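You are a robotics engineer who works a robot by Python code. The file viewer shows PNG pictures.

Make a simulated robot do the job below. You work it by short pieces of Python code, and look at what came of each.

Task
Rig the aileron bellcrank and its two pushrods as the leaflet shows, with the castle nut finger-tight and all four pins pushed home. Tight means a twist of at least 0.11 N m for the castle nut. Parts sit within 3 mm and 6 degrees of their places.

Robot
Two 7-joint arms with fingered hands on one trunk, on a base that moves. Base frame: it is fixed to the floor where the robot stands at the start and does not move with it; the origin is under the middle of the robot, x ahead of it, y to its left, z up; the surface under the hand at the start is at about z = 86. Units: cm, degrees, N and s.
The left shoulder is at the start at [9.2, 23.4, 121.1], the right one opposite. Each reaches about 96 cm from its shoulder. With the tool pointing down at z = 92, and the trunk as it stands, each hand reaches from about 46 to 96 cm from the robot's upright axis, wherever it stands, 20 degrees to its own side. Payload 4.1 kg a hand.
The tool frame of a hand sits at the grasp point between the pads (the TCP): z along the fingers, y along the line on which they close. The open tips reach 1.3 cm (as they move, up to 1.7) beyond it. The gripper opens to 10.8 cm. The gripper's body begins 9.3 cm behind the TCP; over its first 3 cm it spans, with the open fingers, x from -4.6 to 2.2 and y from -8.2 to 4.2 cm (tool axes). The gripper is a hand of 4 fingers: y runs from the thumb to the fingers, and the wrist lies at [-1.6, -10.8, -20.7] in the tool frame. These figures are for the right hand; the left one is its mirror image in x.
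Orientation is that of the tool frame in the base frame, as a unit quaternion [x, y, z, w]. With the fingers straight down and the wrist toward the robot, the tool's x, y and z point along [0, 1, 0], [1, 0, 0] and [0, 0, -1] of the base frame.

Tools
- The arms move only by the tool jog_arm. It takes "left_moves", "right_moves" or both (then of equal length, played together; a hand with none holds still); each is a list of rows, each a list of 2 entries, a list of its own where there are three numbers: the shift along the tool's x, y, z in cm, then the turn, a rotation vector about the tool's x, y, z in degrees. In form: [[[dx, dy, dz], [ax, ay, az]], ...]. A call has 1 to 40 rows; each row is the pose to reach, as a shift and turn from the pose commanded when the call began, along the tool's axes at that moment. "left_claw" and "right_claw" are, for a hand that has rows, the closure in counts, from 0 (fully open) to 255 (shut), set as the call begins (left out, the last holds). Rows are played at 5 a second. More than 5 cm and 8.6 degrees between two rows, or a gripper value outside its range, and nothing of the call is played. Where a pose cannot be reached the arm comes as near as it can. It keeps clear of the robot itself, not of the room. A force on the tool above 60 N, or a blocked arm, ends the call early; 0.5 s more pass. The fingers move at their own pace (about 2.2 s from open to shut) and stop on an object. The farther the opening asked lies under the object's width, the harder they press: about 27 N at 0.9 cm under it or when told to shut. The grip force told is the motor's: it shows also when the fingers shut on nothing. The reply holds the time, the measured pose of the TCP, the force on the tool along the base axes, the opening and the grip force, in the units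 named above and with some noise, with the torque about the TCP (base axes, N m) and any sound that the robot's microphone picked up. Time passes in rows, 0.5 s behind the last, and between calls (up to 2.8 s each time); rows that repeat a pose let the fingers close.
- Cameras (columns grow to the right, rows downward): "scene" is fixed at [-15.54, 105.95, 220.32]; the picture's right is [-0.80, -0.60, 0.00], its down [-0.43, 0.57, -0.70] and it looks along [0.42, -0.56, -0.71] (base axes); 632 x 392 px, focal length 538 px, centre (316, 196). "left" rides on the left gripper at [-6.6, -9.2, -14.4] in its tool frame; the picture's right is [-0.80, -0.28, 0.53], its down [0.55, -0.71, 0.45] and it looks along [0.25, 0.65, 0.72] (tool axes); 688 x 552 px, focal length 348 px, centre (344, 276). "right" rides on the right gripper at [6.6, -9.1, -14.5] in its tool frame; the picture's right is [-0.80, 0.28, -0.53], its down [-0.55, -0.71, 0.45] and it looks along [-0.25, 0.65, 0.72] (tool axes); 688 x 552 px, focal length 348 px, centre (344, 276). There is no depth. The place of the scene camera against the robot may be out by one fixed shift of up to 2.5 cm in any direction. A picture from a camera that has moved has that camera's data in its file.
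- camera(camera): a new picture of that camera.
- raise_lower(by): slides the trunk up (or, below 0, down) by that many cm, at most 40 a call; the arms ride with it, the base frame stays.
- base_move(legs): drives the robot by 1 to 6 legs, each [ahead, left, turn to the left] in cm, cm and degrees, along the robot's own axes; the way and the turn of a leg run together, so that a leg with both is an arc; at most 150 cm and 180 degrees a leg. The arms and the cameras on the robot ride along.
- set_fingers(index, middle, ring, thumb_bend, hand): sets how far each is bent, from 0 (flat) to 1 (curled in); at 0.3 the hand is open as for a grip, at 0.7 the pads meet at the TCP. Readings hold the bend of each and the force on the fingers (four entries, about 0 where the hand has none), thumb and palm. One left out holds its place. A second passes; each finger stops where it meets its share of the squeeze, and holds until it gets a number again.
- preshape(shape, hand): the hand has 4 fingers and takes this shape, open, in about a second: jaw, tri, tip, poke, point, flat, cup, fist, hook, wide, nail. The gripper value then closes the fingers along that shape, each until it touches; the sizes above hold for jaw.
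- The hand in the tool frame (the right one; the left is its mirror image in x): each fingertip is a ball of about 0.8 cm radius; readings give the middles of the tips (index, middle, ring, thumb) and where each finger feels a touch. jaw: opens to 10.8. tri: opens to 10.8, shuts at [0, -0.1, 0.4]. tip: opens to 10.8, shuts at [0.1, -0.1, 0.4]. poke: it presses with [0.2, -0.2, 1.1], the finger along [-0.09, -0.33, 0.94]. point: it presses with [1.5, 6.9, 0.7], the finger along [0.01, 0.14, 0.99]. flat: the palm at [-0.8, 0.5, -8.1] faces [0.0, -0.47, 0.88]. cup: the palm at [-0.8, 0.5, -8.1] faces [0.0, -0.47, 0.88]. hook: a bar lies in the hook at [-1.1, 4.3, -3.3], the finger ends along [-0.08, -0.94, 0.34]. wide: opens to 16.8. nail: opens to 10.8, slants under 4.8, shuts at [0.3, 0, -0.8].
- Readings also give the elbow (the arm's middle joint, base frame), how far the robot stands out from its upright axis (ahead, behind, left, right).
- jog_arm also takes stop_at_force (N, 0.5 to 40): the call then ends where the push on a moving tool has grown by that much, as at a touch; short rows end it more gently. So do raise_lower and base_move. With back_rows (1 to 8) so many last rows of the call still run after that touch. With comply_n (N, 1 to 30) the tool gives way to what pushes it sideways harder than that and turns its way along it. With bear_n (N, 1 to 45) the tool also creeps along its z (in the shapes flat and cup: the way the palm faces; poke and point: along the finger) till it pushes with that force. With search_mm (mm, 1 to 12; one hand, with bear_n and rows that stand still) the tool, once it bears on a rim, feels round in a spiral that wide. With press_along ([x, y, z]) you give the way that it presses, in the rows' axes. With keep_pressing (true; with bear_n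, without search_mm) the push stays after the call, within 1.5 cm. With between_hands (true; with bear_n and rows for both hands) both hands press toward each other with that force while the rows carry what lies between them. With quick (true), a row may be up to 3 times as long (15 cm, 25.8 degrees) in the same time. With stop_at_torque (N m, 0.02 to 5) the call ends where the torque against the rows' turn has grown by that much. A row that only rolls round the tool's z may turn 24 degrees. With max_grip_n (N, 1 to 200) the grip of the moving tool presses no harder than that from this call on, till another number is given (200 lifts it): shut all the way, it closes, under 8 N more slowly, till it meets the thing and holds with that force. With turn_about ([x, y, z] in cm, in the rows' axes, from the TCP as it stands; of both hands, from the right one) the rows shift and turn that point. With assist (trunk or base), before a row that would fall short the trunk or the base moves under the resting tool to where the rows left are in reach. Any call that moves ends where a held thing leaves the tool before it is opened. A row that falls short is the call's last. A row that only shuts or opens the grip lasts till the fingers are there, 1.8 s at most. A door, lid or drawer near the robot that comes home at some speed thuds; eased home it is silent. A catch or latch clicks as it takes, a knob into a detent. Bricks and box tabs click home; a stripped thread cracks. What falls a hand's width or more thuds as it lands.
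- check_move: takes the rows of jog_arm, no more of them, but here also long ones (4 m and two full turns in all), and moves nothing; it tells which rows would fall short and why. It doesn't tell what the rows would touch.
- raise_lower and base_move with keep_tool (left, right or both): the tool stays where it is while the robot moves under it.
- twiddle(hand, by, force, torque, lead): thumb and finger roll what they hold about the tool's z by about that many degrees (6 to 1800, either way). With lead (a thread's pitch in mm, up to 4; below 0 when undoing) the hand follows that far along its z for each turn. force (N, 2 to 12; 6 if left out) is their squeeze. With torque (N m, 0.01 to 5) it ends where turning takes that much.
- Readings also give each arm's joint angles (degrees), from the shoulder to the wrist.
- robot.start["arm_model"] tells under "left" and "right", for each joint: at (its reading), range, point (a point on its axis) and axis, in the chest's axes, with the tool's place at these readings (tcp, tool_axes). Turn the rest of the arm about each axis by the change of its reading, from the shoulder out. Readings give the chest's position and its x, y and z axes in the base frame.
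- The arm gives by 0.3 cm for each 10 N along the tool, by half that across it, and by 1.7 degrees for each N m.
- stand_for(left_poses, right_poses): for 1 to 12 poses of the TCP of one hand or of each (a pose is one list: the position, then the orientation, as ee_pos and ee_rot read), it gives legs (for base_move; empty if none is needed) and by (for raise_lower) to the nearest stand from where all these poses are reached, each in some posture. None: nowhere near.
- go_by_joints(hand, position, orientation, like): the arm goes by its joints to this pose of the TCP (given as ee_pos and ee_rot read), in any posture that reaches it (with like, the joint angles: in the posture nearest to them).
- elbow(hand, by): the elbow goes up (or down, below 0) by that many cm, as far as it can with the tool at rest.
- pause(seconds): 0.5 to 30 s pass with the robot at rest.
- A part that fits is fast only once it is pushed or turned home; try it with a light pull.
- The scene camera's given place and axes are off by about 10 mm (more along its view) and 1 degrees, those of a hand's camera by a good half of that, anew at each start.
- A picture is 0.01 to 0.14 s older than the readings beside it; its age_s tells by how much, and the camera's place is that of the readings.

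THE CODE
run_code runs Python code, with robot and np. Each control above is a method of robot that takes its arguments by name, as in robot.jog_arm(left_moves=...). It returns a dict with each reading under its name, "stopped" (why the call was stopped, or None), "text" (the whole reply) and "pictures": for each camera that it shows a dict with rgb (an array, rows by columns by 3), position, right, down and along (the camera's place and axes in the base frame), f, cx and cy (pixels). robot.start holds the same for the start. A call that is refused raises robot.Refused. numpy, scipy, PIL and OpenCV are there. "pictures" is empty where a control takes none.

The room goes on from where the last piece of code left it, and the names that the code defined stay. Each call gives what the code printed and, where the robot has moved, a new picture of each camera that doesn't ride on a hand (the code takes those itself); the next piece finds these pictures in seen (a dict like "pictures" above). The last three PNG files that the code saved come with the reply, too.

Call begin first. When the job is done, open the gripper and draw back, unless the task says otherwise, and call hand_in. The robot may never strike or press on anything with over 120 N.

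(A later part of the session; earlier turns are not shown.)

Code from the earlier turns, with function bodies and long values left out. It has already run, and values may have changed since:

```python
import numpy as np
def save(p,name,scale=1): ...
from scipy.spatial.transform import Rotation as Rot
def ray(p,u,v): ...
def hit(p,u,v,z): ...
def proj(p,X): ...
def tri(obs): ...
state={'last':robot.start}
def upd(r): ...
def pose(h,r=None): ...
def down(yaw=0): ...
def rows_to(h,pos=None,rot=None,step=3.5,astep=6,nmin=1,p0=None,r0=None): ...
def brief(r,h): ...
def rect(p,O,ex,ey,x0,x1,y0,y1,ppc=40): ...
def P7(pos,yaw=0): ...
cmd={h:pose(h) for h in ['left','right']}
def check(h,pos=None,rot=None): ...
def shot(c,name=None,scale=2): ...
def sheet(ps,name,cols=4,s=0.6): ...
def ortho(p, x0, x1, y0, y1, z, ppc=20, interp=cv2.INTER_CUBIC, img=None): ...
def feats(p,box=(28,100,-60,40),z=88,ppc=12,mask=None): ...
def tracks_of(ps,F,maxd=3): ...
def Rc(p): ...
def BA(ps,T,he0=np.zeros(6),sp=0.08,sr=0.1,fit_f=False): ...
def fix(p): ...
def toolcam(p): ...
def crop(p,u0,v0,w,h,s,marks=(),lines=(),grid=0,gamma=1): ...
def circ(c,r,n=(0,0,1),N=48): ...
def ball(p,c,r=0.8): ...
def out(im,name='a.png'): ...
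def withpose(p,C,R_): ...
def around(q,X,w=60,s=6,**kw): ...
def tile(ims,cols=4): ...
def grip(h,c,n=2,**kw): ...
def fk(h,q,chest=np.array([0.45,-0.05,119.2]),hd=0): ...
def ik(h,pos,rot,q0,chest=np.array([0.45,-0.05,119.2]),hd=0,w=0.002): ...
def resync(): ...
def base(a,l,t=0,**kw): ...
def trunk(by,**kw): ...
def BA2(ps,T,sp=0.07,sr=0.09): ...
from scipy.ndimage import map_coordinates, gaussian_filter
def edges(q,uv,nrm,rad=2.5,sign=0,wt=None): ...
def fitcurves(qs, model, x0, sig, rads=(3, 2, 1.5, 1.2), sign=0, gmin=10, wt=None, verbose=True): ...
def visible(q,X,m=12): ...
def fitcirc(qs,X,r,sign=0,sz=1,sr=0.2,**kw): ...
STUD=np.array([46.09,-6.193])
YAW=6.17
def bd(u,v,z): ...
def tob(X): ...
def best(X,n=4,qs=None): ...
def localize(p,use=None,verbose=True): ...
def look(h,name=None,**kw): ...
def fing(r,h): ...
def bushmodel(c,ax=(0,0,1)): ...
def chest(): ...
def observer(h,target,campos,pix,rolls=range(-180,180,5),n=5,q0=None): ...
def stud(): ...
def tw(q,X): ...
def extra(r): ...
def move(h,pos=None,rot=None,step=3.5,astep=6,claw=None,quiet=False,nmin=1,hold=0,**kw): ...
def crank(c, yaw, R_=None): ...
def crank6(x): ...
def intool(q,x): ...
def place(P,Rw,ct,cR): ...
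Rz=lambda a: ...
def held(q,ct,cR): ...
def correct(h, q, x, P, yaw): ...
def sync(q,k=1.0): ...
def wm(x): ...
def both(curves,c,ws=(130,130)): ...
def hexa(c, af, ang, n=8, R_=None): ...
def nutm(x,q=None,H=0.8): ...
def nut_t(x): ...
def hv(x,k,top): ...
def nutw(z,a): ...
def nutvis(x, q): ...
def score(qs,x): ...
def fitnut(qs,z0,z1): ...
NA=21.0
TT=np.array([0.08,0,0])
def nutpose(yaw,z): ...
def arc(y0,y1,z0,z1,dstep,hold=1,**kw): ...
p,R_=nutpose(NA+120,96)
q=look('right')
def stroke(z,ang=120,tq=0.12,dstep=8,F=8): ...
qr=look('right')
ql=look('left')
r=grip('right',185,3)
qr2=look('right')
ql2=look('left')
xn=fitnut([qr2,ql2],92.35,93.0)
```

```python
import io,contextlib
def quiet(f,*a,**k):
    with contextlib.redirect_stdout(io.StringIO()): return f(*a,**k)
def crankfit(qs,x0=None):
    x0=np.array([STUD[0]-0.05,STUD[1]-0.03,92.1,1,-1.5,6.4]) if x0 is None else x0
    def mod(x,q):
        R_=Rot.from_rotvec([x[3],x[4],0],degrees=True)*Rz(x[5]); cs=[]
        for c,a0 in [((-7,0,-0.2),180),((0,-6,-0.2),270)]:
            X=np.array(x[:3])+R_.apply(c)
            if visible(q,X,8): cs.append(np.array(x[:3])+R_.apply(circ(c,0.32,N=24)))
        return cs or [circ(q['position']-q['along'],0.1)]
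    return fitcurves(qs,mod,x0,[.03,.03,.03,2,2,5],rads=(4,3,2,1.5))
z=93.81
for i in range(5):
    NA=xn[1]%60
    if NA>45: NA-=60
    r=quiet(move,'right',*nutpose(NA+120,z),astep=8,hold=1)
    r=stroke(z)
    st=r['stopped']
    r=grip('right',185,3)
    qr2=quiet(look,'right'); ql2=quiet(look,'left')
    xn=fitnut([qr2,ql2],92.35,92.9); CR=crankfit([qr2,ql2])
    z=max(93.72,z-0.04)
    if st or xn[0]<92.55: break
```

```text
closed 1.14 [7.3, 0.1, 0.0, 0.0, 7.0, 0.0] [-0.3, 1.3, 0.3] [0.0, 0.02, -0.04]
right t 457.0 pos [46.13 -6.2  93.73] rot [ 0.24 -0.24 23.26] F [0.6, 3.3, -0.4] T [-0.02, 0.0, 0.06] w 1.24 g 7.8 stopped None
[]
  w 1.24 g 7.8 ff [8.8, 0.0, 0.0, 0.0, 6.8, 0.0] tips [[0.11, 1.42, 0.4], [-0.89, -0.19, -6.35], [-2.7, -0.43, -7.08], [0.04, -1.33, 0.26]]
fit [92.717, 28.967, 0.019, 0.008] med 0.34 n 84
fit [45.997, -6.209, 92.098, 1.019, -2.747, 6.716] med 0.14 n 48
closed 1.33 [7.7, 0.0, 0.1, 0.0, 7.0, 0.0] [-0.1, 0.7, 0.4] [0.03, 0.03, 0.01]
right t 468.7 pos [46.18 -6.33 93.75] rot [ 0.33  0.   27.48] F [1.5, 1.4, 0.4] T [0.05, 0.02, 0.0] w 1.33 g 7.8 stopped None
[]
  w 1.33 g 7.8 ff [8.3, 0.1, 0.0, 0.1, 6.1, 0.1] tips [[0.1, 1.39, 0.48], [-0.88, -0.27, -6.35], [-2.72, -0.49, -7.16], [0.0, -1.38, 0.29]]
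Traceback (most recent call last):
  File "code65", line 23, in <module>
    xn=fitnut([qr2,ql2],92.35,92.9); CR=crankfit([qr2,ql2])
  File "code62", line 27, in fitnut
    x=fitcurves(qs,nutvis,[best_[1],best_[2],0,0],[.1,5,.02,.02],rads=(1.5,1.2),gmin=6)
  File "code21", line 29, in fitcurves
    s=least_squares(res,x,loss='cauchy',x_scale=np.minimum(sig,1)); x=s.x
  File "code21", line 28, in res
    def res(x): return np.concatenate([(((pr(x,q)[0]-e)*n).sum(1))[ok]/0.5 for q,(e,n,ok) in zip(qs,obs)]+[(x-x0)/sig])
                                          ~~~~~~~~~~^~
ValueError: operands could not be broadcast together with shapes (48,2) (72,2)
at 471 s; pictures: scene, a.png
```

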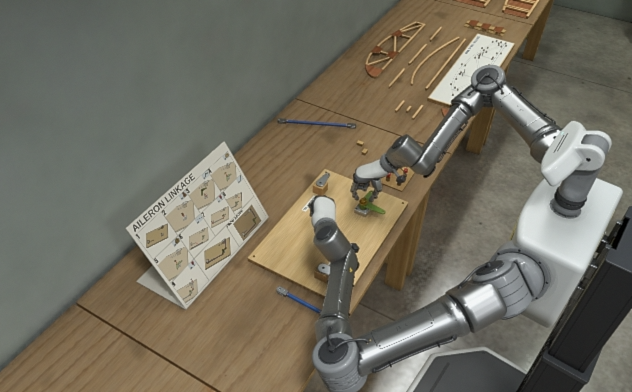

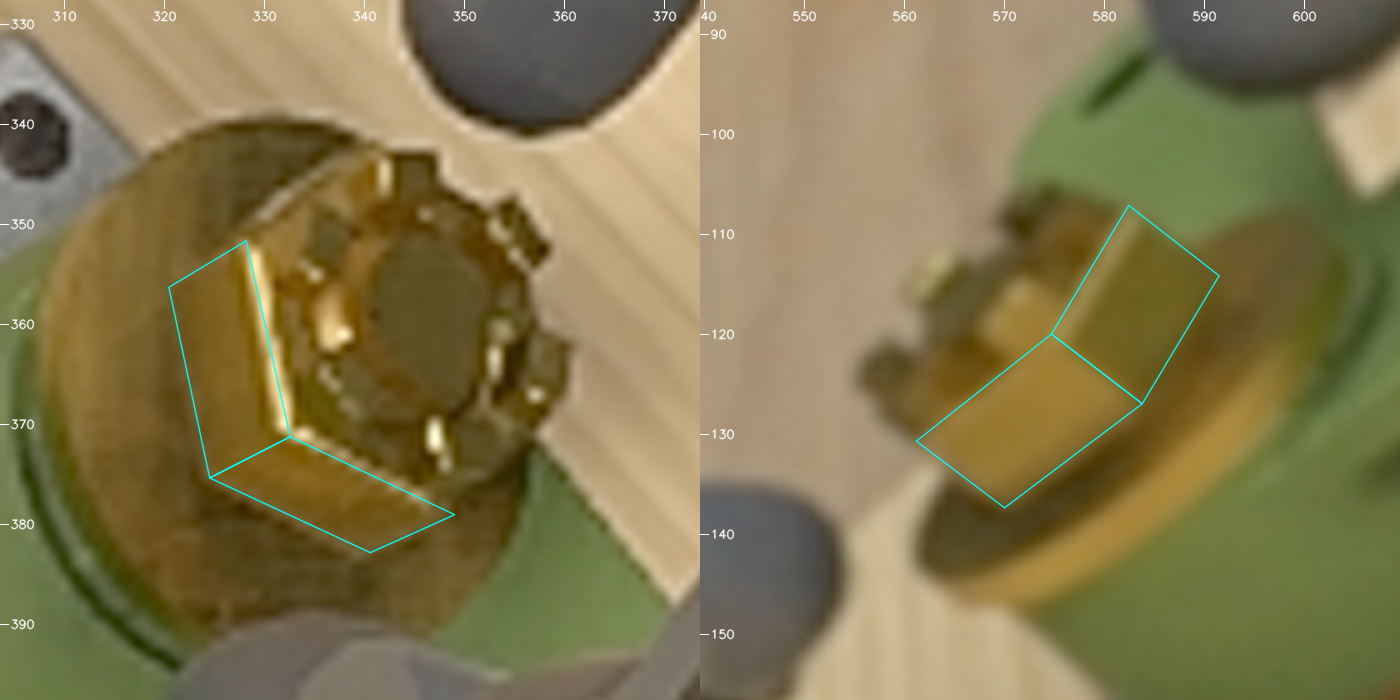

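```python
def nutvis(x,q,xv=None):
    xv=x if xv is None else xv
    cs=[]; xx=np.r_[STUD+x[2:4],x[0],x[1],0,0,0.8,1.7]
    for k in range(6):
        a=np.radians(xv[1]+60+60*k); n=np.array([np.cos(a),np.sin(a),0]); A,B_=hv(xx,k,0),hv(xx,k+1,0)
        d=q['position']-np.r_[STUD,93]-0.85*n; d/=np.linalg.norm(d)
        if n@d>0.15:
            up=np.array([0,0,0.8])
            cs+=[np.linspace(A,B_,8),np.linspace(A+up,B_+up,8),np.linspace(A,A+up,6),np.linspace(B_,B_+up,6)]
    return cs
def fitnut(qs,z0,z1):
    b=max(((score(qs,np.array([z,a,0,0])),z,a) for z in np.arange(z0,z1,0.05) for a in np.arange(0,60,3)))
    xv=np.array([b[1],b[2],0,0])
    x=fitcurves(qs,lambda x,q:nutvis(x,q,xv),xv,[.1,5,.02,.02],rads=(1.5,1.2),gmin=6)
    out(tile([around(q,np.r_[STUD,93.0],70,10,gamma=0.7,grid=10,lines=[proj(q,c) for c in nutvis(x,q)]) for q in qs],2))
    return x
def crankfit(qs,x0=None):
    x0=np.array([STUD[0]-0.05,STUD[1]-0.03,92.1,1,-1.5,6.4]) if x0 is None else x0
    def mod(x,q):
        R_=Rot.from_rotvec([x[3],x[4],0],degrees=True)*Rz(x[5]); cs=[]
        for c in [(-7,0,-0.2),(0,-6,-0.2)]:
            if visible(q,bd(c[0],c[1],91.8),8): cs.append(np.array(x[:3])+R_.apply(circ(c,0.32,N=24)))
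        return cs or [circ(q['position']+q['right']*5+q['along'],0.1)]
    return fitcurves(qs,mod,x0,[.03,.03,.03,2,2,5],rads=(4,3,2,1.5))
xn=fitnut([qr2,ql2],92.35,92.9)
z=93.73
for i in range(4):
    NA=xn[1]%60
    if NA>45: NA-=60
    r=quiet(move,'right',*nutpose(NA+120,z),astep=8,hold=1)
    r=stroke(z,ang=NA+120-17)
    st=r['stopped']
    r=grip('right',185,3)
    qr2=quiet(look,'right'); ql2=quiet(look,'left')
    xn=fitnut([qr2,ql2],92.35,92.9); CR=crankfit([qr2,ql2])
    if st or xn[0]<92.55: break
```

```text
fit [92.674, 32.07, -0.002, 0.003] med 0.26 n 107
closed 1.23 [8.8, 0.0, 0.0, 0.0, 5.9, 0.1] [-3.1, 1.7, 0.2] [0.02, -0.02, 0.01]
right t 481.5 pos [46.44 -6.34 93.92] rot [ 0.08 -0.41 15.94] F [2.1, -0.1, 2.5] T [0.02, -0.02, 0.0] w 1.15 g 7.7 stopped None
[]
  w 1.15 g 7.7 ff [8.9, 0.0, 0.1, 0.0, 6.8, 0.0] tips [[0.11, 1.32, 0.53], [-0.89, -0.16, -6.19], [-2.65, -0.59, -7.11], [-0.04, -1.52, 0.21]]
fit [92.655, 24.473, -0.008, 0.05] med 0.32 n 91
fit [46.002, -6.197, 92.098, 0.686, -1.772, 6.377] med 0.17 n 40
closed 1.15 [9.2, 0.0, 0.1, 0.0, 6.3, 0.0] [-2.9, 1.4, 0.6] [0.01, 0.01, 0.01]
right t 493.9 pos [46.18 -6.34 93.89] rot [ 0.16 -0.49 16.1 ] F [0.7, 0.6, 3.1] T [0.04, 0.0, 0.01] w 1.2 g 7.7 stopped None
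[]
  w 1.2 g 7.7 ff [8.5, 0.0, 0.0, 0.0, 8.0, 0.0] tips [[0.12, 1.31, 0.52], [-0.98, -0.32, -6.29], [-2.68, -0.48, -7.0], [-0.03, -1.45, 0.17]]
fit [92.6, 21.794, -0.027, 0.023] med 0.33 n 94
fit [46.002, -6.21, 92.096, 0.869, -2.387, 6.51] med 0.15 n 48
closed 1.23 [6.5, 0.0, 0.0, 0.0, 7.3, 0.0] [0.6, -0.9, 1.1] [-0.02, -0.05, 0.01]
right t 505.9 pos [46.09 -6.35 93.78] rot [ 0.16 -0.16 15.94] F [0.0, -0.8, 2.2] T [0.01, -0.01, 0.02] w 1.34 g 7.1 stopped None
[]
  w 1.34 g 7.1 ff [7.2, 0.1, 0.0, 0.0, 7.7, 0.0] tips [[0.04, 1.39, 0.43], [-0.92, -0.22, -6.42], [-2.66, -0.45, -7.13], [-0.02, -1.34, 0.3]]
fit [92.539, 19.881, -0.025, 0.017] med 0.34 n 89
fit [46.038, -6.201, 92.099, 0.856, -2.141, 6.5] med 0.17 n 48
at 508 s; pictures: scene, a.png
```

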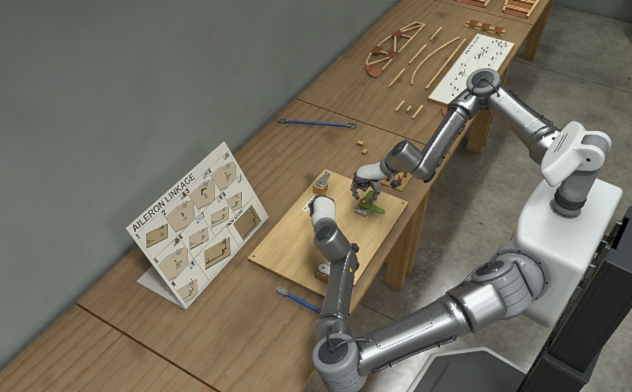

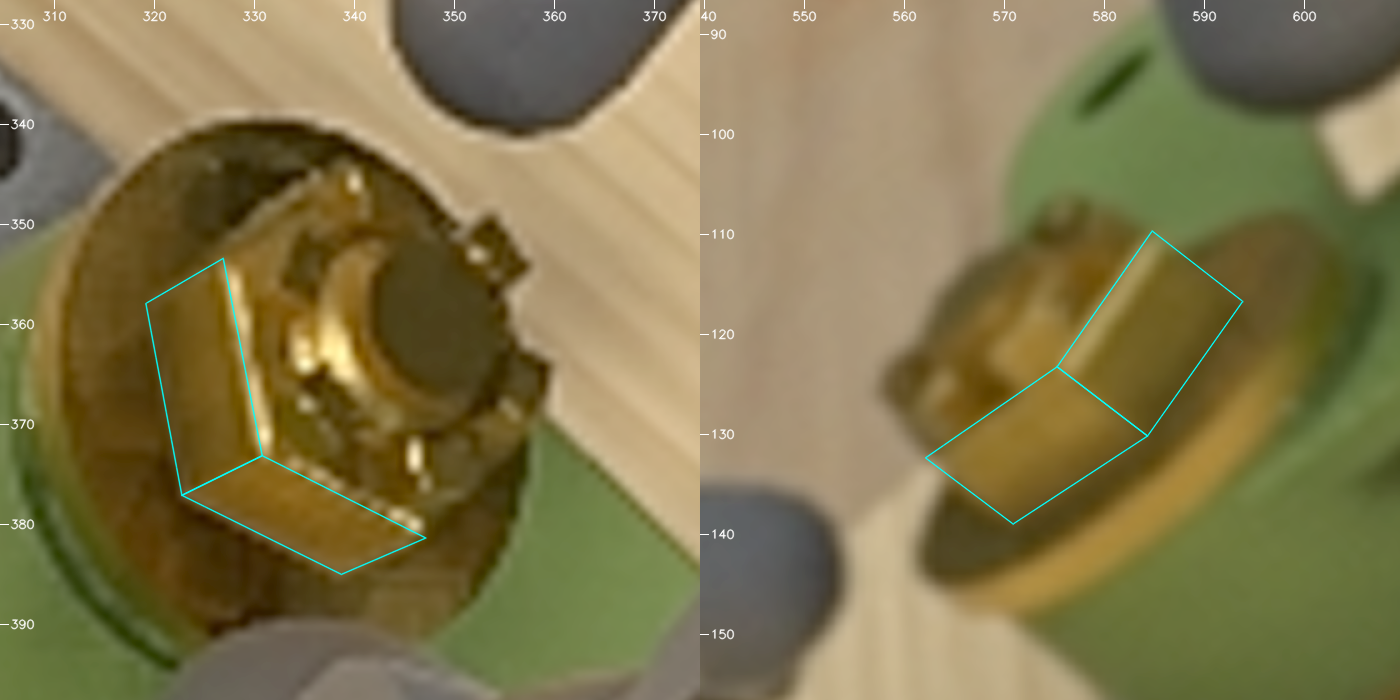

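```python
z=93.76
for i in range(3):
    NA=xn[1]%60
    if NA>45: NA-=60
    r=quiet(move,'right',*nutpose(NA+120,z),astep=8,hold=1)
    r=stroke(z,ang=NA+120-17,dstep=4,tq=0.1,F=10)
    st=r['stopped']
    if st: 
        qr2=quiet(look,'right'); ql2=quiet(look,'left'); CR=crankfit([qr2,ql2])
        out(tile([around(k,np.r_[STUD,93.0],110,6,gamma=0.7,grid=10) for k in (qr2,ql2)],2)); break
    r=grip('right',185,3)
    qr2=quiet(look,'right'); ql2=quiet(look,'left')
    xn=fitnut([qr2,ql2],92.25,92.7); CR=crankfit([qr2,ql2])
    if abs(CR[5]-YAW)>2: break
```

```text
closed 1.34 [8.9, 0.0, 0.0, 0.0, 7.8, 0.0] [-0.3, 2.3, 0.9] [0.03, 0.02, -0.03]
right t 520.8 pos [46.12 -6.45 93.93] rot [ 0.16 -0.33 16.01] F [0.7, 0.6, 4.0] T [-0.01, 0.03, 0.0] w 1.27 g 10.6 stopped None
[]
  w 1.27 g 10.6 ff [10.3, 0.0, 0.0, 0.0, 9.7, 0.0] tips [[0.09, 1.27, 0.34], [-0.96, -0.27, -6.34], [-2.68, -0.41, -7.11], [-0.04, -1.31, 0.26]]
fit [92.489, 17.413, -0.027, 0.011] med 0.25 n 93
fit [46.088, -6.203, 92.101, 0.782, -1.191, 6.306] med 0.12 n 48
closed 1.04 [11.0, 0.1, 0.1, 0.0, 8.7, 0.0] [-1.2, 3.8, 2.5] [0.04, 0.0, -0.07]
right t 537.4 pos [46.33 -6.22 94.39] rot [-0.16 -0.65 15.78] F [3.1, 3.2, 13.5] T [0.09, -0.11, 0.04] w 0.98 g 10.2 stopped None
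[]
  w 0.98 g 10.2 ff [19.3, 0.0, 0.1, 0.1, 7.9, 0.1] tips [[0.16, 0.6, 0.3], [-0.91, -0.26, -6.26], [-2.61, -0.42, -7.04], [0.11, -0.92, 0.07]]
fit [92.345, 37.441, 0.016, 0.006] med 0.42 n 133
fit [46.069, -6.207, 92.101, 0.578, -1.12, 5.981] med 0.14 n 36
closed 1.15 [9.2, 0.0, 0.1, 0.0, 9.7, 0.0] [1.0, 0.5, 0.8] [-0.01, 0.03, 0.0]
right t 556.1 pos [46.25 -6.66 93.82] rot [ 0.   0.  15.6] F [1.9, -5.8, 3.2] T [-0.01, -0.02, 0.04] w 1.16 g 9.6 stopped None
[]
  w 1.16 g 9.6 ff [10.0, 0.0, 0.1, 0.0, 9.3, 0.1] tips [[0.06, 1.21, 0.32], [-0.87, -0.3, -6.33], [-2.72, -0.41, -7.08], [0.0, -1.3, 0.32]]
fit [92.504, 34.671, -0.032, 0.015] med 0.37 n 134
fit [46.085, -6.205, 92.102, 0.713, -1.173, 5.854] med 0.15 n 48
at 558 s; pictures: scene, a.png
```

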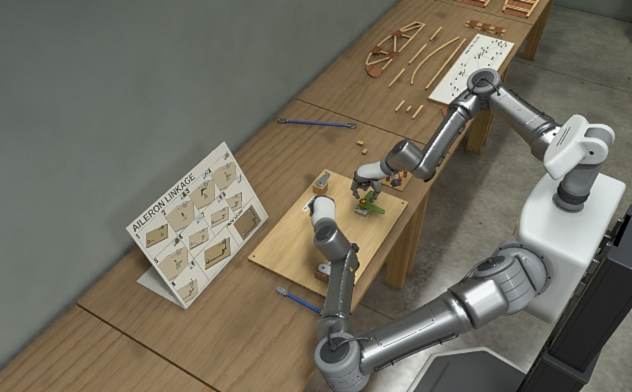

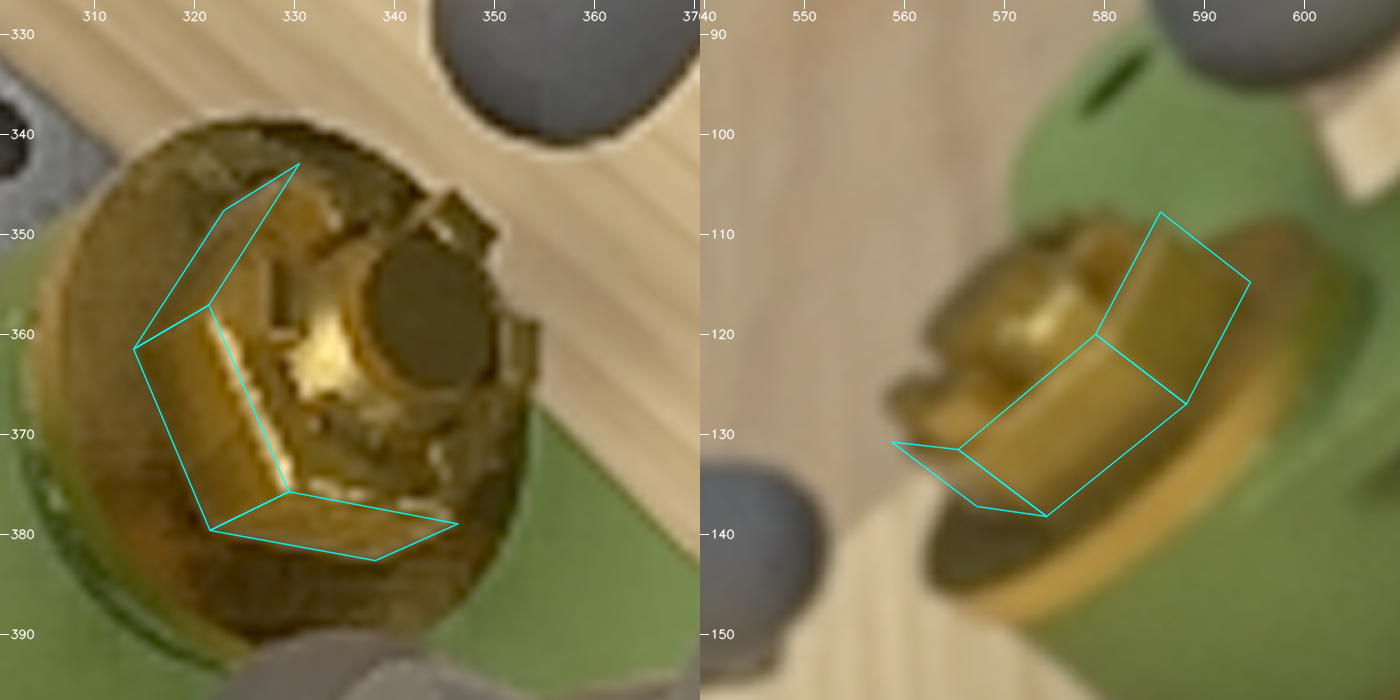

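```python
r=move('right',cmd['right'][0]+[0,0,1.5],nmin=2,hold=2); q=look('right'); ql=look('left'); sync(q,1.0)
xn=fitnut([q,ql],92.3,92.6); NA=xn[1]
r=move('right',*nutpose(NA,94.6),nmin=3,hold=3,claw=203); q=look('right'); sync(q,0.7); fing(r,'right')
r=move('right',*nutpose(NA,93.2),step=0.05,hold=2,stop_at_force=2); fing(r,'right')
q=look('right'); ql=look('left')
out(tile([around(k,np.r_[STUD,93.0],100,7,gamma=0.7,grid=10) for k in (q,ql)],2),'b.png')
```

```text
right t 559.1 pos [46.2  -6.46 95.16] rot [ 0.16  0.16 15.85] F [0.4, -0.5, -0.3] T [-0.01, 0.01, 0.05] w 3.17 g 0.0 stopped None
loc right 69 ['s1', 'aScrew'] corr [-0.06 -0.09  0.06 -0.02 -0.03  0.08] med 0.33
  vtcp [46.13 -6.41 95.17] vrot [ 0.08  0.04 15.83] cmd [46.11 -6.27 95.22]
loc left 31 ['s1', 's2', 'bFR', 'aScrew'] corr [ 0.05  0.08 -0.02  0.03 -0.03  0.14] med 0.31
  vtcp [50.6  13.96 99.88] vrot [  5.01 -38.94 -53.7 ] cmd [50.87 14.05 99.78]
fit [92.488, 34.908, -0.012, 0.009] med 0.39 n 132
right t 560.4 pos [46.22 -6.36 94.64] rot [-0.25 -0.25 33.28] F [-0.5, 0.4, -0.1] T [0.01, 0.03, 0.02] w 2.09 g 0.1 stopped None
loc right 60 ['s1'] corr [-0.05 -0.01  0.08 -0.02 -0.    0.05] med 0.38
  vtcp [46.18 -6.32 94.62] vrot [-0.13 -0.12 33.32] cmd [46.13 -6.26 94.6 ]
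  w 2.09 g 0.1 ff [0.0, 0.1, 0.0, 0.0, 0.0, 0.0] tips [[0.07, 1.81, 0.38], [-0.85, -0.38, -5.03], [-2.65, -0.83, -5.99], [-0.15, -1.95, 0.34]]
right t 567.0 pos [46.1  -6.11 93.14] rot [-0.25 -0.25 33.28] F [0.3, -0.8, 0.0] T [0.0, 0.0, 0.0] w 2.06 g 0.1 stopped None
  w 2.06 g 0.1 ff [0.5, 0.0, 0.0, 0.0, 0.0, 0.0] tips [[-0.05, 1.87, 0.45], [-0.85, -0.38, -5.03], [-2.65, -0.83, -5.99], [-0.15, -1.95, 0.34]]
loc right 56 ['s1'] corr [-0.02 -0.1   0.08  0.07 -0.01 -0.03] med 0.53
  vtcp [46.11 -6.16 93.23] vrot [-0.11 -0.12 33.28] cmd [46.13 -6.26 93.2 ]
loc left 28 ['s1', 's2', 'bFR', 'aScrew'] corr [ 0.05  0.06 -0.01  0.04 -0.02  0.15] med 0.24
  vtcp [50.6  13.95 99.89] vrot [  5.03 -38.93 -53.69] cmd [50.87 14.05 99.78]
at 567 s; pictures: scene, a.png, b.png
```

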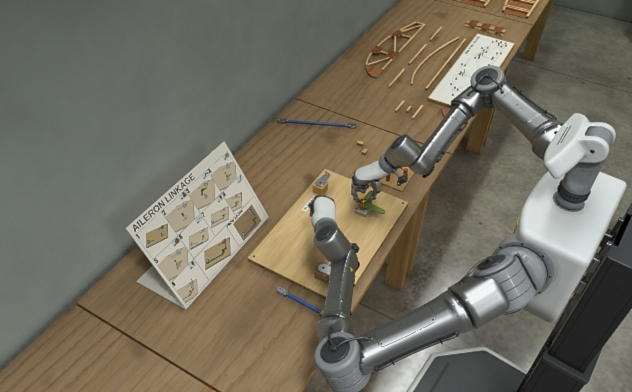

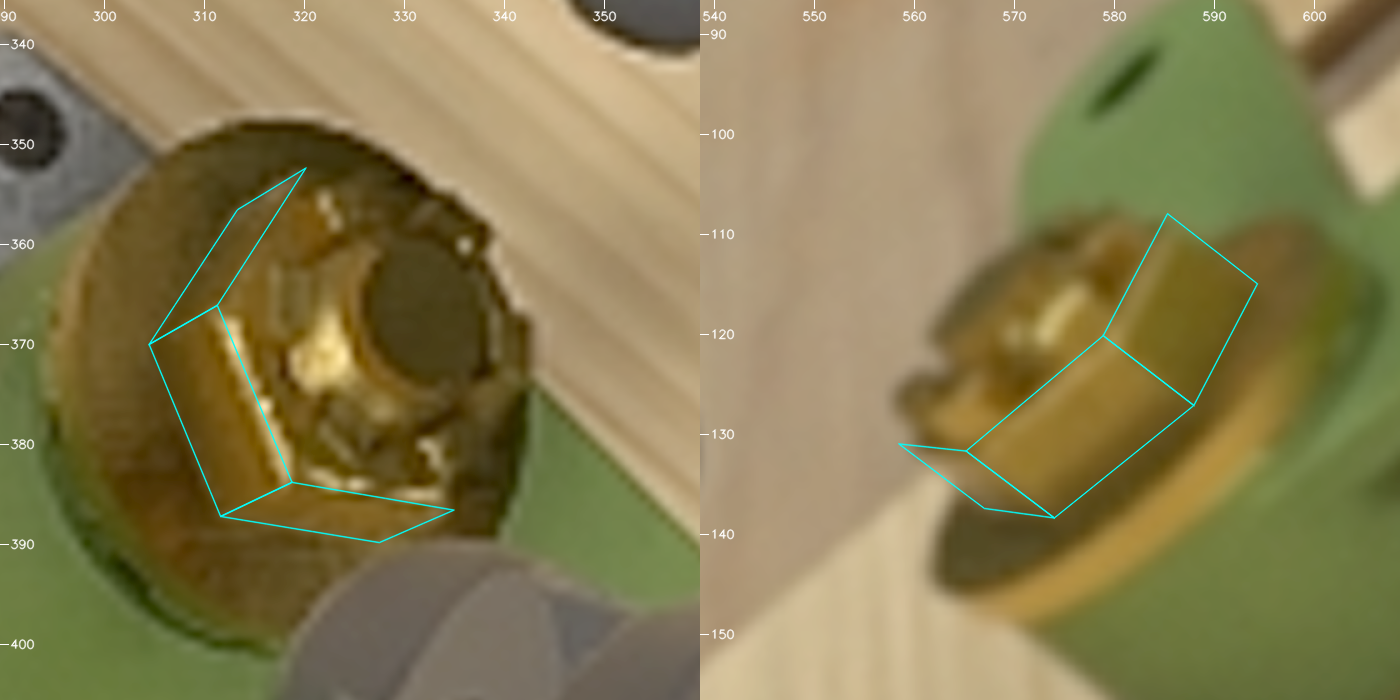

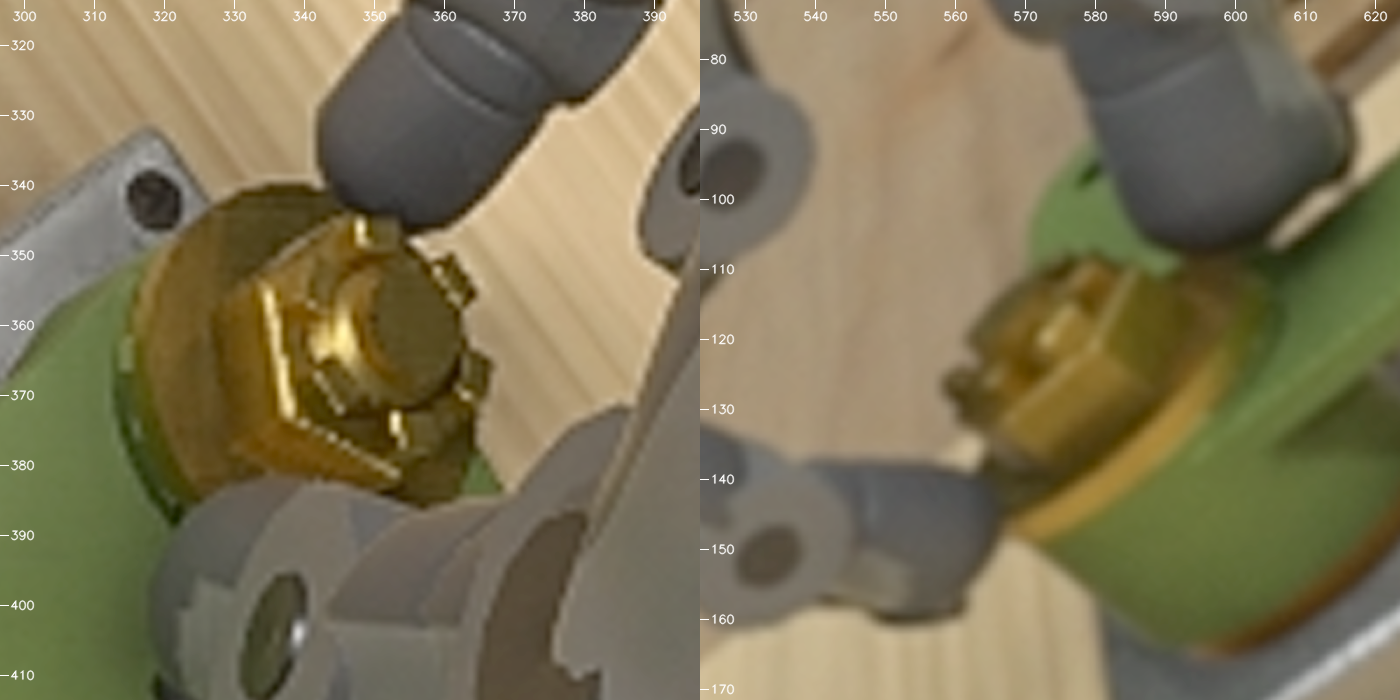

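```python
r=move('right',*nutpose(NA,93.4),nmin=2,hold=1)
def meanT(h,n=6):
    T_=[];F_=[]
    for i in range(n):
        r=upd(robot.pause(seconds=0.5)); T_.append(r[h+'_wrist_torque']);F_.append(r[h+'_mean force'])
    np.set_printoptions(precision=3); print('T',np.mean(T_,0),'F',np.mean(F_,0)); np.set_printoptions(precision=2); return np.mean(T_,0)
meanT('right')
r=grip('right',255,5,max_grip_n=20); fing(r,'right'); meanT('right')
r=arc(NA,NA-20,93.4,93.39,1.0,stop_at_torque=0.18); fing(r,'right'); meanT('right')
q=look('right'); ql=look('left'); CR=crankfit([q,ql])
out(tile([around(k,np.r_[STUD,93.0],100,7,gamma=0.7,grid=10,lines=[proj(k,c) for c in nutvis(xn,k)]) for k in (q,ql)],2),'b.png')
```

```text
right t 567.8 pos [46.05 -6.2  93.33] rot [-0.25 -0.25 33.28] F [0.3, -0.5, 0.2] T [0.0, -0.01, -0.02] w 2.33 g 0.0 stopped None
T [ 0.018  0.003 -0.005] F [ 0.21   0.042 -0.037]
  w 0.95 g 20.2 ff [22.0, 0.1, 0.0, 0.0, 20.1, 0.0] tips [[0.03, 1.35, 0.4], [-0.93, -0.36, -5.94], [-2.69, -0.65, -6.83], [-0.01, -1.37, 0.31]]
T [ 0.055 -0.075  0.07 ] F [-0.028 -0.595  1.503]
right t 583.2 pos [46.05 -6.3  93.54] rot [ 0.    0.   13.97] F [-0.5, 0.2, 2.1] T [0.05, -0.11, 0.23] w 0.94 g 20.1 stopped None
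[]
  w 0.94 g 20.1 ff [24.5, 0.1, 0.1, 0.1, 21.3, 0.0] tips [[0.1, 1.33, 0.47], [-0.93, -0.2, -6.26], [-2.7, -0.36, -7.14], [-0.01, -1.37, 0.31]]
T [ 0.052 -0.117  0.147] F [-0.028 -0.648  3.   ]
loc right 56 ['s1', 'aScrew'] corr [-0.07 -0.01  0.09  0.06  0.    0.01] med 0.35
  vtcp [46.11 -6.34 93.47] vrot [-0.05 -0.19 13.59] cmd [46.11 -6.27 93.39]
loc left 24 ['s1', 's2', 'bFR', 'aScrew'] corr [0.08 0.07 0.   0.05 0.01 0.08] med 0.27
  vtcp [50.61 13.92 99.91] vrot [  5.01 -38.91 -53.77] cmd [50.87 14.05 99.78]
fit [46.043, -5.925, 92.104, -2.43, -1.779, 7.456] med 0.19 n 32
at 586 s; pictures: scene, b.png
```

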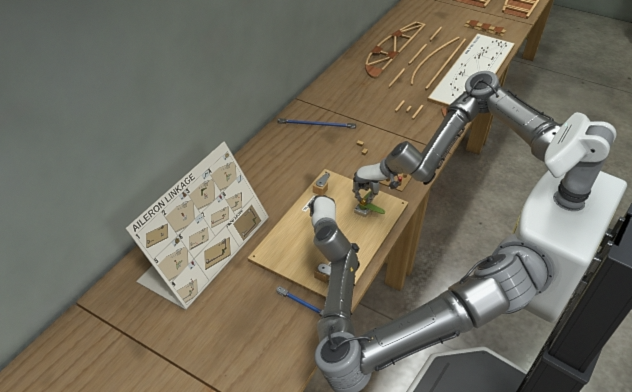

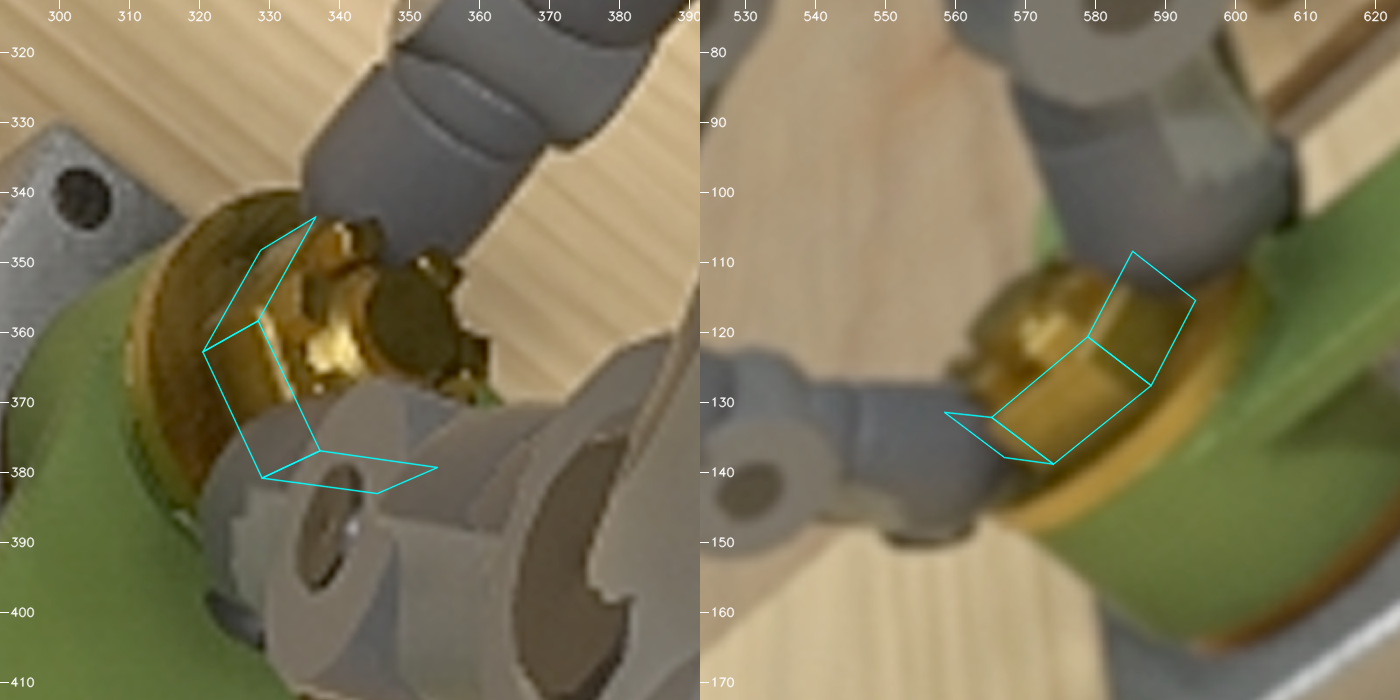

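```python
r=arc(NA-20,NA-28,93.39,93.39,1.0,stop_at_torque=0.12); fing(r,'right'); meanT('right',3)
ql_h=look('left')
yy=np.degrees(np.arctan2(*cmd['right'][1].apply([0,1,0])[[1,0]]))+1.5
r=grip('right',185,4); fing(r,'right')
r=move('right',*nutpose(22,97.5),step=1,hold=2)
q=look('right'); ql=look('left'); sync(q,0.7)
xn2=fitnut([q,ql],92.3,92.6); CR=crankfit([q,ql])
x=fitcurves([q,ql],lambda x,q:wm(x)[:1],list(STUD)+[92.45,0,0],[.1,.1,.2,5,5])
def stereo_hole(qs,X): return fitcirc(qs,X,0.32,sr=0.01)
```

```text
right t 588.0 pos [46.08 -6.34 93.5 ] rot [ 0.08 -0.08 10.55] F [0.2, 0.3, 0.6] T [0.01, -0.05, 0.18] w 0.94 g 20.0 stopped stopped in row 4 (right hand): the torque grew by the amount asked; the commanded pose is now the measured one
['stopped in row 4 (right hand): the torque grew by the amount asked; the commanded pose is now the measured one']
  w 0.94 g 20.0 ff [21.9, 0.0, 0.1, 0.1, 21.3, 0.0] tips [[0.01, 1.4, 0.36], [-0.93, -0.2, -6.26], [-2.7, -0.36, -7.14], [-0.02, -1.36, 0.31]]
T [ 0.03  -0.027  0.14 ] F [-0.773  0.07   0.277]
loc left 26 ['s1', 's2', 'bFR', 'aScrew'] corr [ 0.05  0.08  0.    0.03 -0.    0.15] med 0.19
  vtcp [50.59 13.97 99.9 ] vrot [  5.01 -38.92 -53.69] cmd [50.87 14.05 99.78]
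  w 3.19 g 0.1 ff [0.1, 0.0, 0.0, 0.0, 0.0, 0.1] tips [[0.01, 2.35, 0.33], [-0.86, -0.46, -5.14], [-2.75, -0.81, -5.99], [-0.11, -2.3, 0.28]]
right t 593.2 pos [46.08 -6.3  97.57] rot [-0.33 -0.16 20.11] F [-0.1, 0.1, 0.2] T [-0.02, 0.01, 0.02] w 3.15 g 0.1 stopped None
loc right 53 ['s1'] corr [ 0.12 -0.07  0.    0.05 -0.02  0.04] med 0.23
  vtcp [46.05 -6.28 97.56] vrot [-0.25 -0.16 20.13] cmd [46.12 -6.27 97.5 ]
loc left 27 ['s1', 's2', 'bFR', 'aScrew'] corr [ 0.06  0.09 -0.02  0.02 -0.02  0.11] med 0.28
  vtcp [50.6  13.96 99.89] vrot [  5.   -38.94 -53.73] cmd [50.87 14.05 99.78]
fit [92.488, 24.482, -0.007, 0.041] med 0.28 n 95
fit [46.066, -6.213, 92.101, 0.756, -1.566, 5.204] med 0.17 n 48
fit [46.088, -6.231, 92.412, 1.598, 0.441] med 0.18 n 89
at 593 s; pictures: scene, a.png
```

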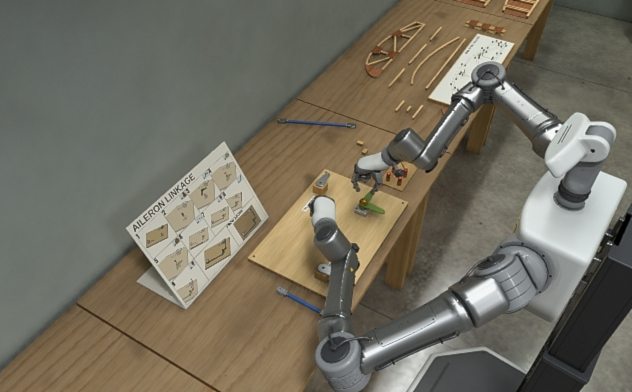

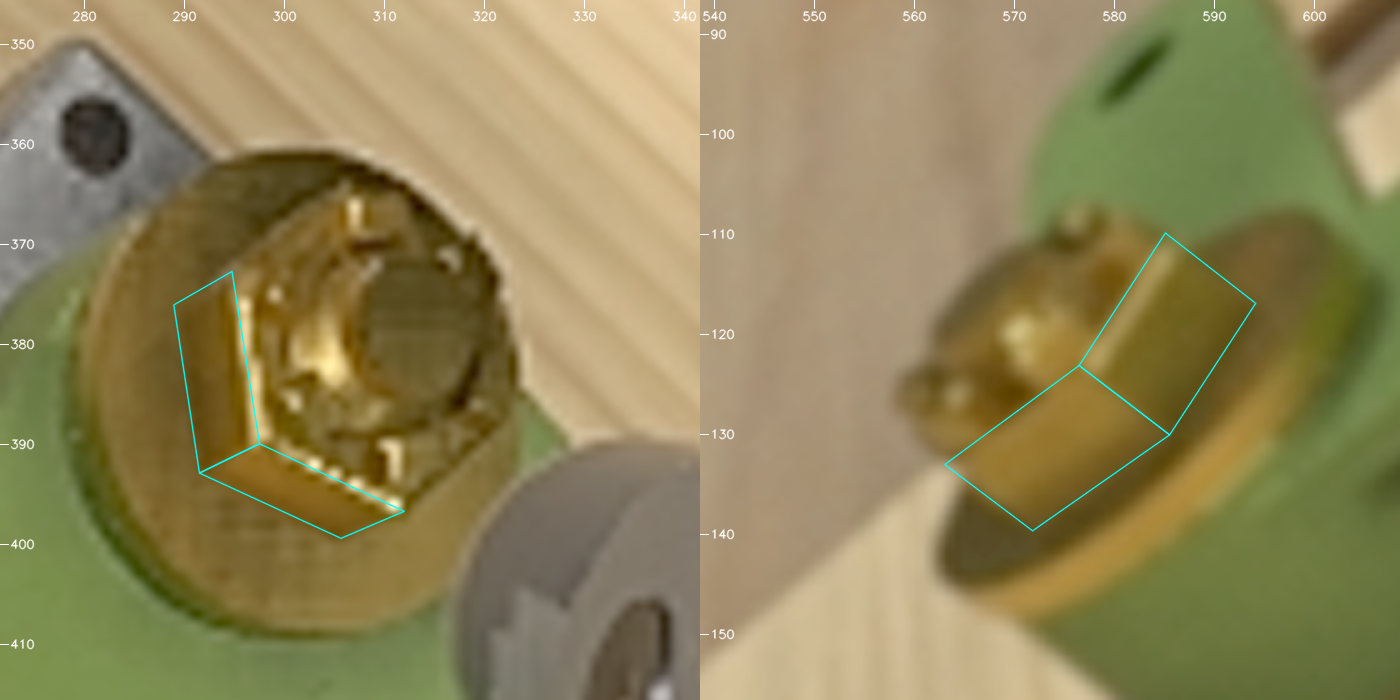

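```python
NA=xn2[1]; qb0=(q,ql)
r=move('right',*nutpose(NA,94.6),step=1,hold=2,claw=200); q=look('right'); sync(q,0.7)
r=move('right',*nutpose(NA,93.45),step=0.2,hold=2,stop_at_force=2.5)
r=grip('right',255,5,max_grip_n=22); fing(r,'right'); meanT('right',3)
a=NA
for i in range(6):
    r=quiet(arc,a,a-3,93.45,93.45,1.5,hold=0); a-=3; print(round(NA-a),r['right_wrist_torque'],r['right_ft_force'],r['right_grip_width'])
    if r['right_wrist_torque'][2]>0.21: break
meanT('right',3)
r=grip('right',185,4); fing(r,'right')
r=move('right',*nutpose(22,97.5),step=1,hold=2)
q=look('right'); ql=look('left'); sync(q,0.7)
xn3=fitnut([q,ql],92.3,92.6); CR=crankfit([q,ql])
```

```text
right t 594.7 pos [46.1  -6.44 94.6 ] rot [ 0.08  0.24 22.68] F [-0.1, 0.2, 0.3] T [-0.01, 0.02, 0.0] w 2.08 g 0.0 stopped None
loc right 50 ['s1'] corr [-0.08  0.02 -0.06  0.    0.13 -0.01] med 0.38
  vtcp [46.13 -6.36 94.6 ] vrot [ 0.2   0.13 22.74] cmd [46.12 -6.27 94.6 ]
right t 596.4 pos [46.06 -6.3  93.52] rot [ 0.08  0.24 22.68] F [-0.7, 0.4, 0.1] T [0.01, 0.03, 0.0] w 2.1 g 0.1 stopped None
  w 1.12 g 22.2 ff [21.1, 0.0, 0.1, 0.0, 21.0, 0.0] tips [[0.17, 1.27, 0.43], [-0.86, -0.3, -6.3], [-2.68, -0.42, -7.15], [0.0, -1.41, 0.19]]
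T [0.013 0.013 0.023] F [ 0.71  -0.653  0.103]
3 [-0.04, 0.05, 0.03] [2.2, -2.2, 1.0] 1.13
6 [-0.03, 0.01, 0.07] [1.1, -2.7, 2.3] 1.12
9 [-0.02, -0.01, 0.12] [1.7, -3.2, 1.8] 1.11
12 [0.02, 0.0, 0.13] [1.9, -1.0, 2.3] 1.11
15 [0.02, -0.03, 0.13] [1.6, -2.5, 2.4] 1.11
18 [0.02, -0.01, -0.03] [0.5, 1.6, 5.7] 1.09
T [ 0.017 -0.007 -0.05 ] F [0.12  1.433 6.183]
  w 2.98 g 0.1 ff [0.0, 0.0, 0.1, 0.0, 0.0, 0.0] tips [[0.02, 2.3, 0.45], [-0.95, -0.41, -5.1], [-2.73, -0.78, -6.0], [-0.12, -2.35, 0.33]]
right t 610.1 pos [46.14 -6.12 97.66] rot [ 0.16 -0.16 20.62] F [-0.1, 0.6, -0.1] T [-0.02, 0.0, 0.02] w 2.96 g 0.0 stopped None
loc right 57 ['s1'] corr [ 0.1  -0.15  0.   -0.02 -0.01  0.1 ] med 0.27
  vtcp [46.12 -6.13 97.57] vrot [ 0.03 -0.33 20.61] cmd [46.12 -6.27 97.5 ]
loc left 29 ['s1', 's2', 'bFR', 'aScrew'] corr [ 0.05  0.09 -0.    0.02 -0.01  0.12] med 0.26
  vtcp [50.61 13.97 99.89] vrot [  5.   -38.92 -53.71] cmd [50.87 14.05 99.78]
fit [92.307, 27.602, 0.048, 0.026] med 0.44 n 94
fit [46.07, -6.214, 92.102, 0.697, -1.189, 5.023] med 0.16 n 48
at 610 s; pictures: scene, a.png
```

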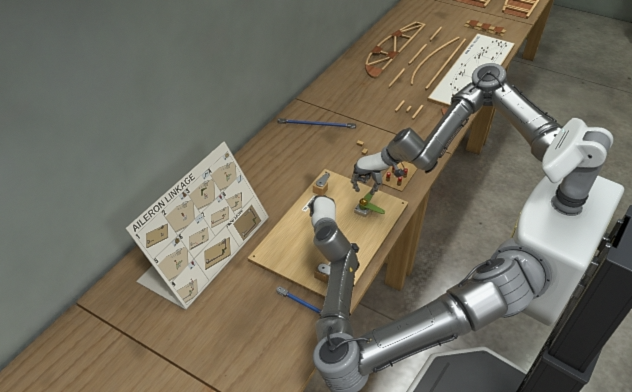

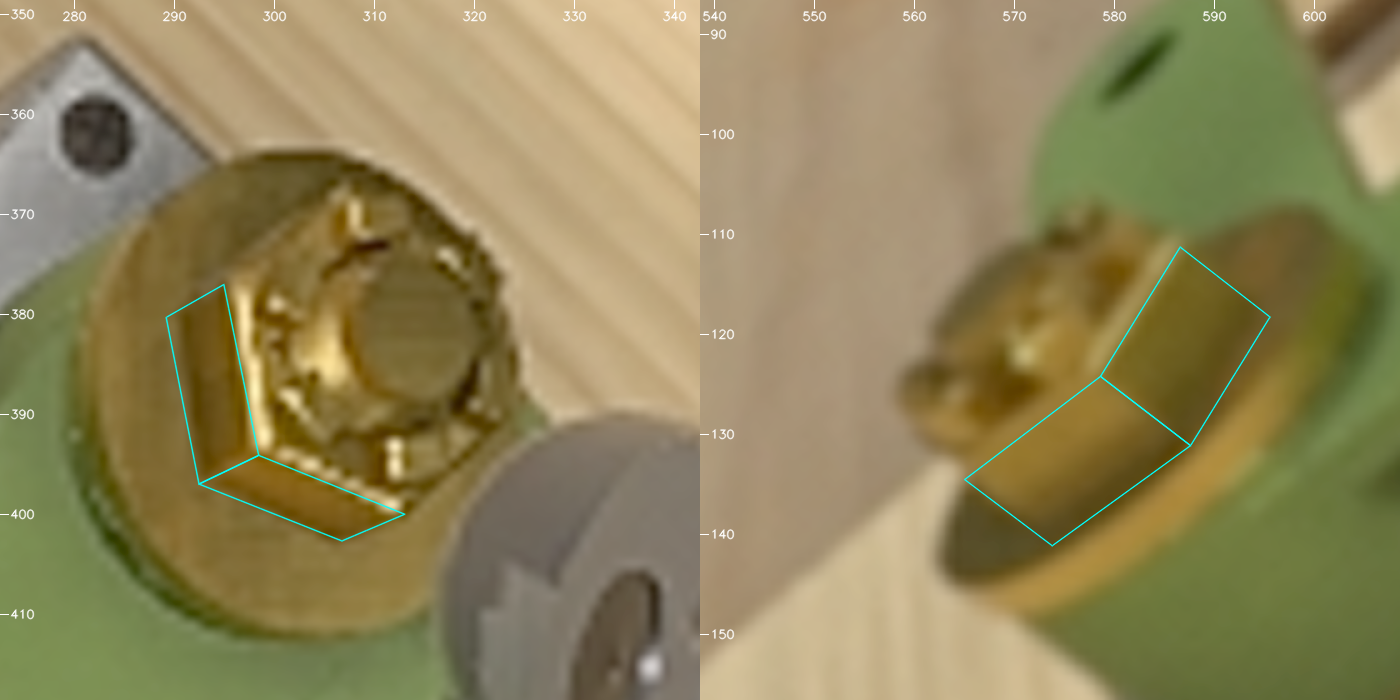

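```python
import sys
texts=[]
def upd(r):
    state['last']=r; texts.append(r['text'])
    for l in r['text'].split('\n'):
        if 'sound' in l.lower() or 'click' in l.lower() or 'crack' in l.lower() or 'thud' in l.lower(): print('!!',l,file=sys.__stdout__); state.setdefault('sounds',[]).append((r['time'],l))
    return r
print([k for k in r.keys()])
out(tile([around(k,np.r_[STUD,93.0],56,9,gamma=0.8,grid=10,lines=[proj(k,c) for c in nutvis(xn2,k)][2::4]) for k in (qb0[0],q,qb0[1],ql)],2),'a.png')
```

```text
['stopped', 'text', 'time', 'left_ee_pos', 'left_ee_rot', 'left_ft_force', 'left_mean force', 'left_wrist_torque', 'left_grip_width', 'left_grasp_force', 'left_shape', 'left_bend', 'left_finger forces', 'left_fingertips', 'left_joint angles', 'left_elbow', 'right_ee_pos', 'right_ee_rot', 'right_ft_force', 'right_mean force', 'right_wrist_torque', 'right_grip_width', 'right_grasp_force', 'right_shape', 'right_bend', 'right_finger forces', 'right_fingertips', 'right_joint angles', 'right_elbow', "right joints allow a turn about the tool's z of", 'trunk travel left (down, up)', 'robot x, y, heading', 'stands out', 'chest position', 'chest axes', 'pictures']
at 610 s; pictures: a.png
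```

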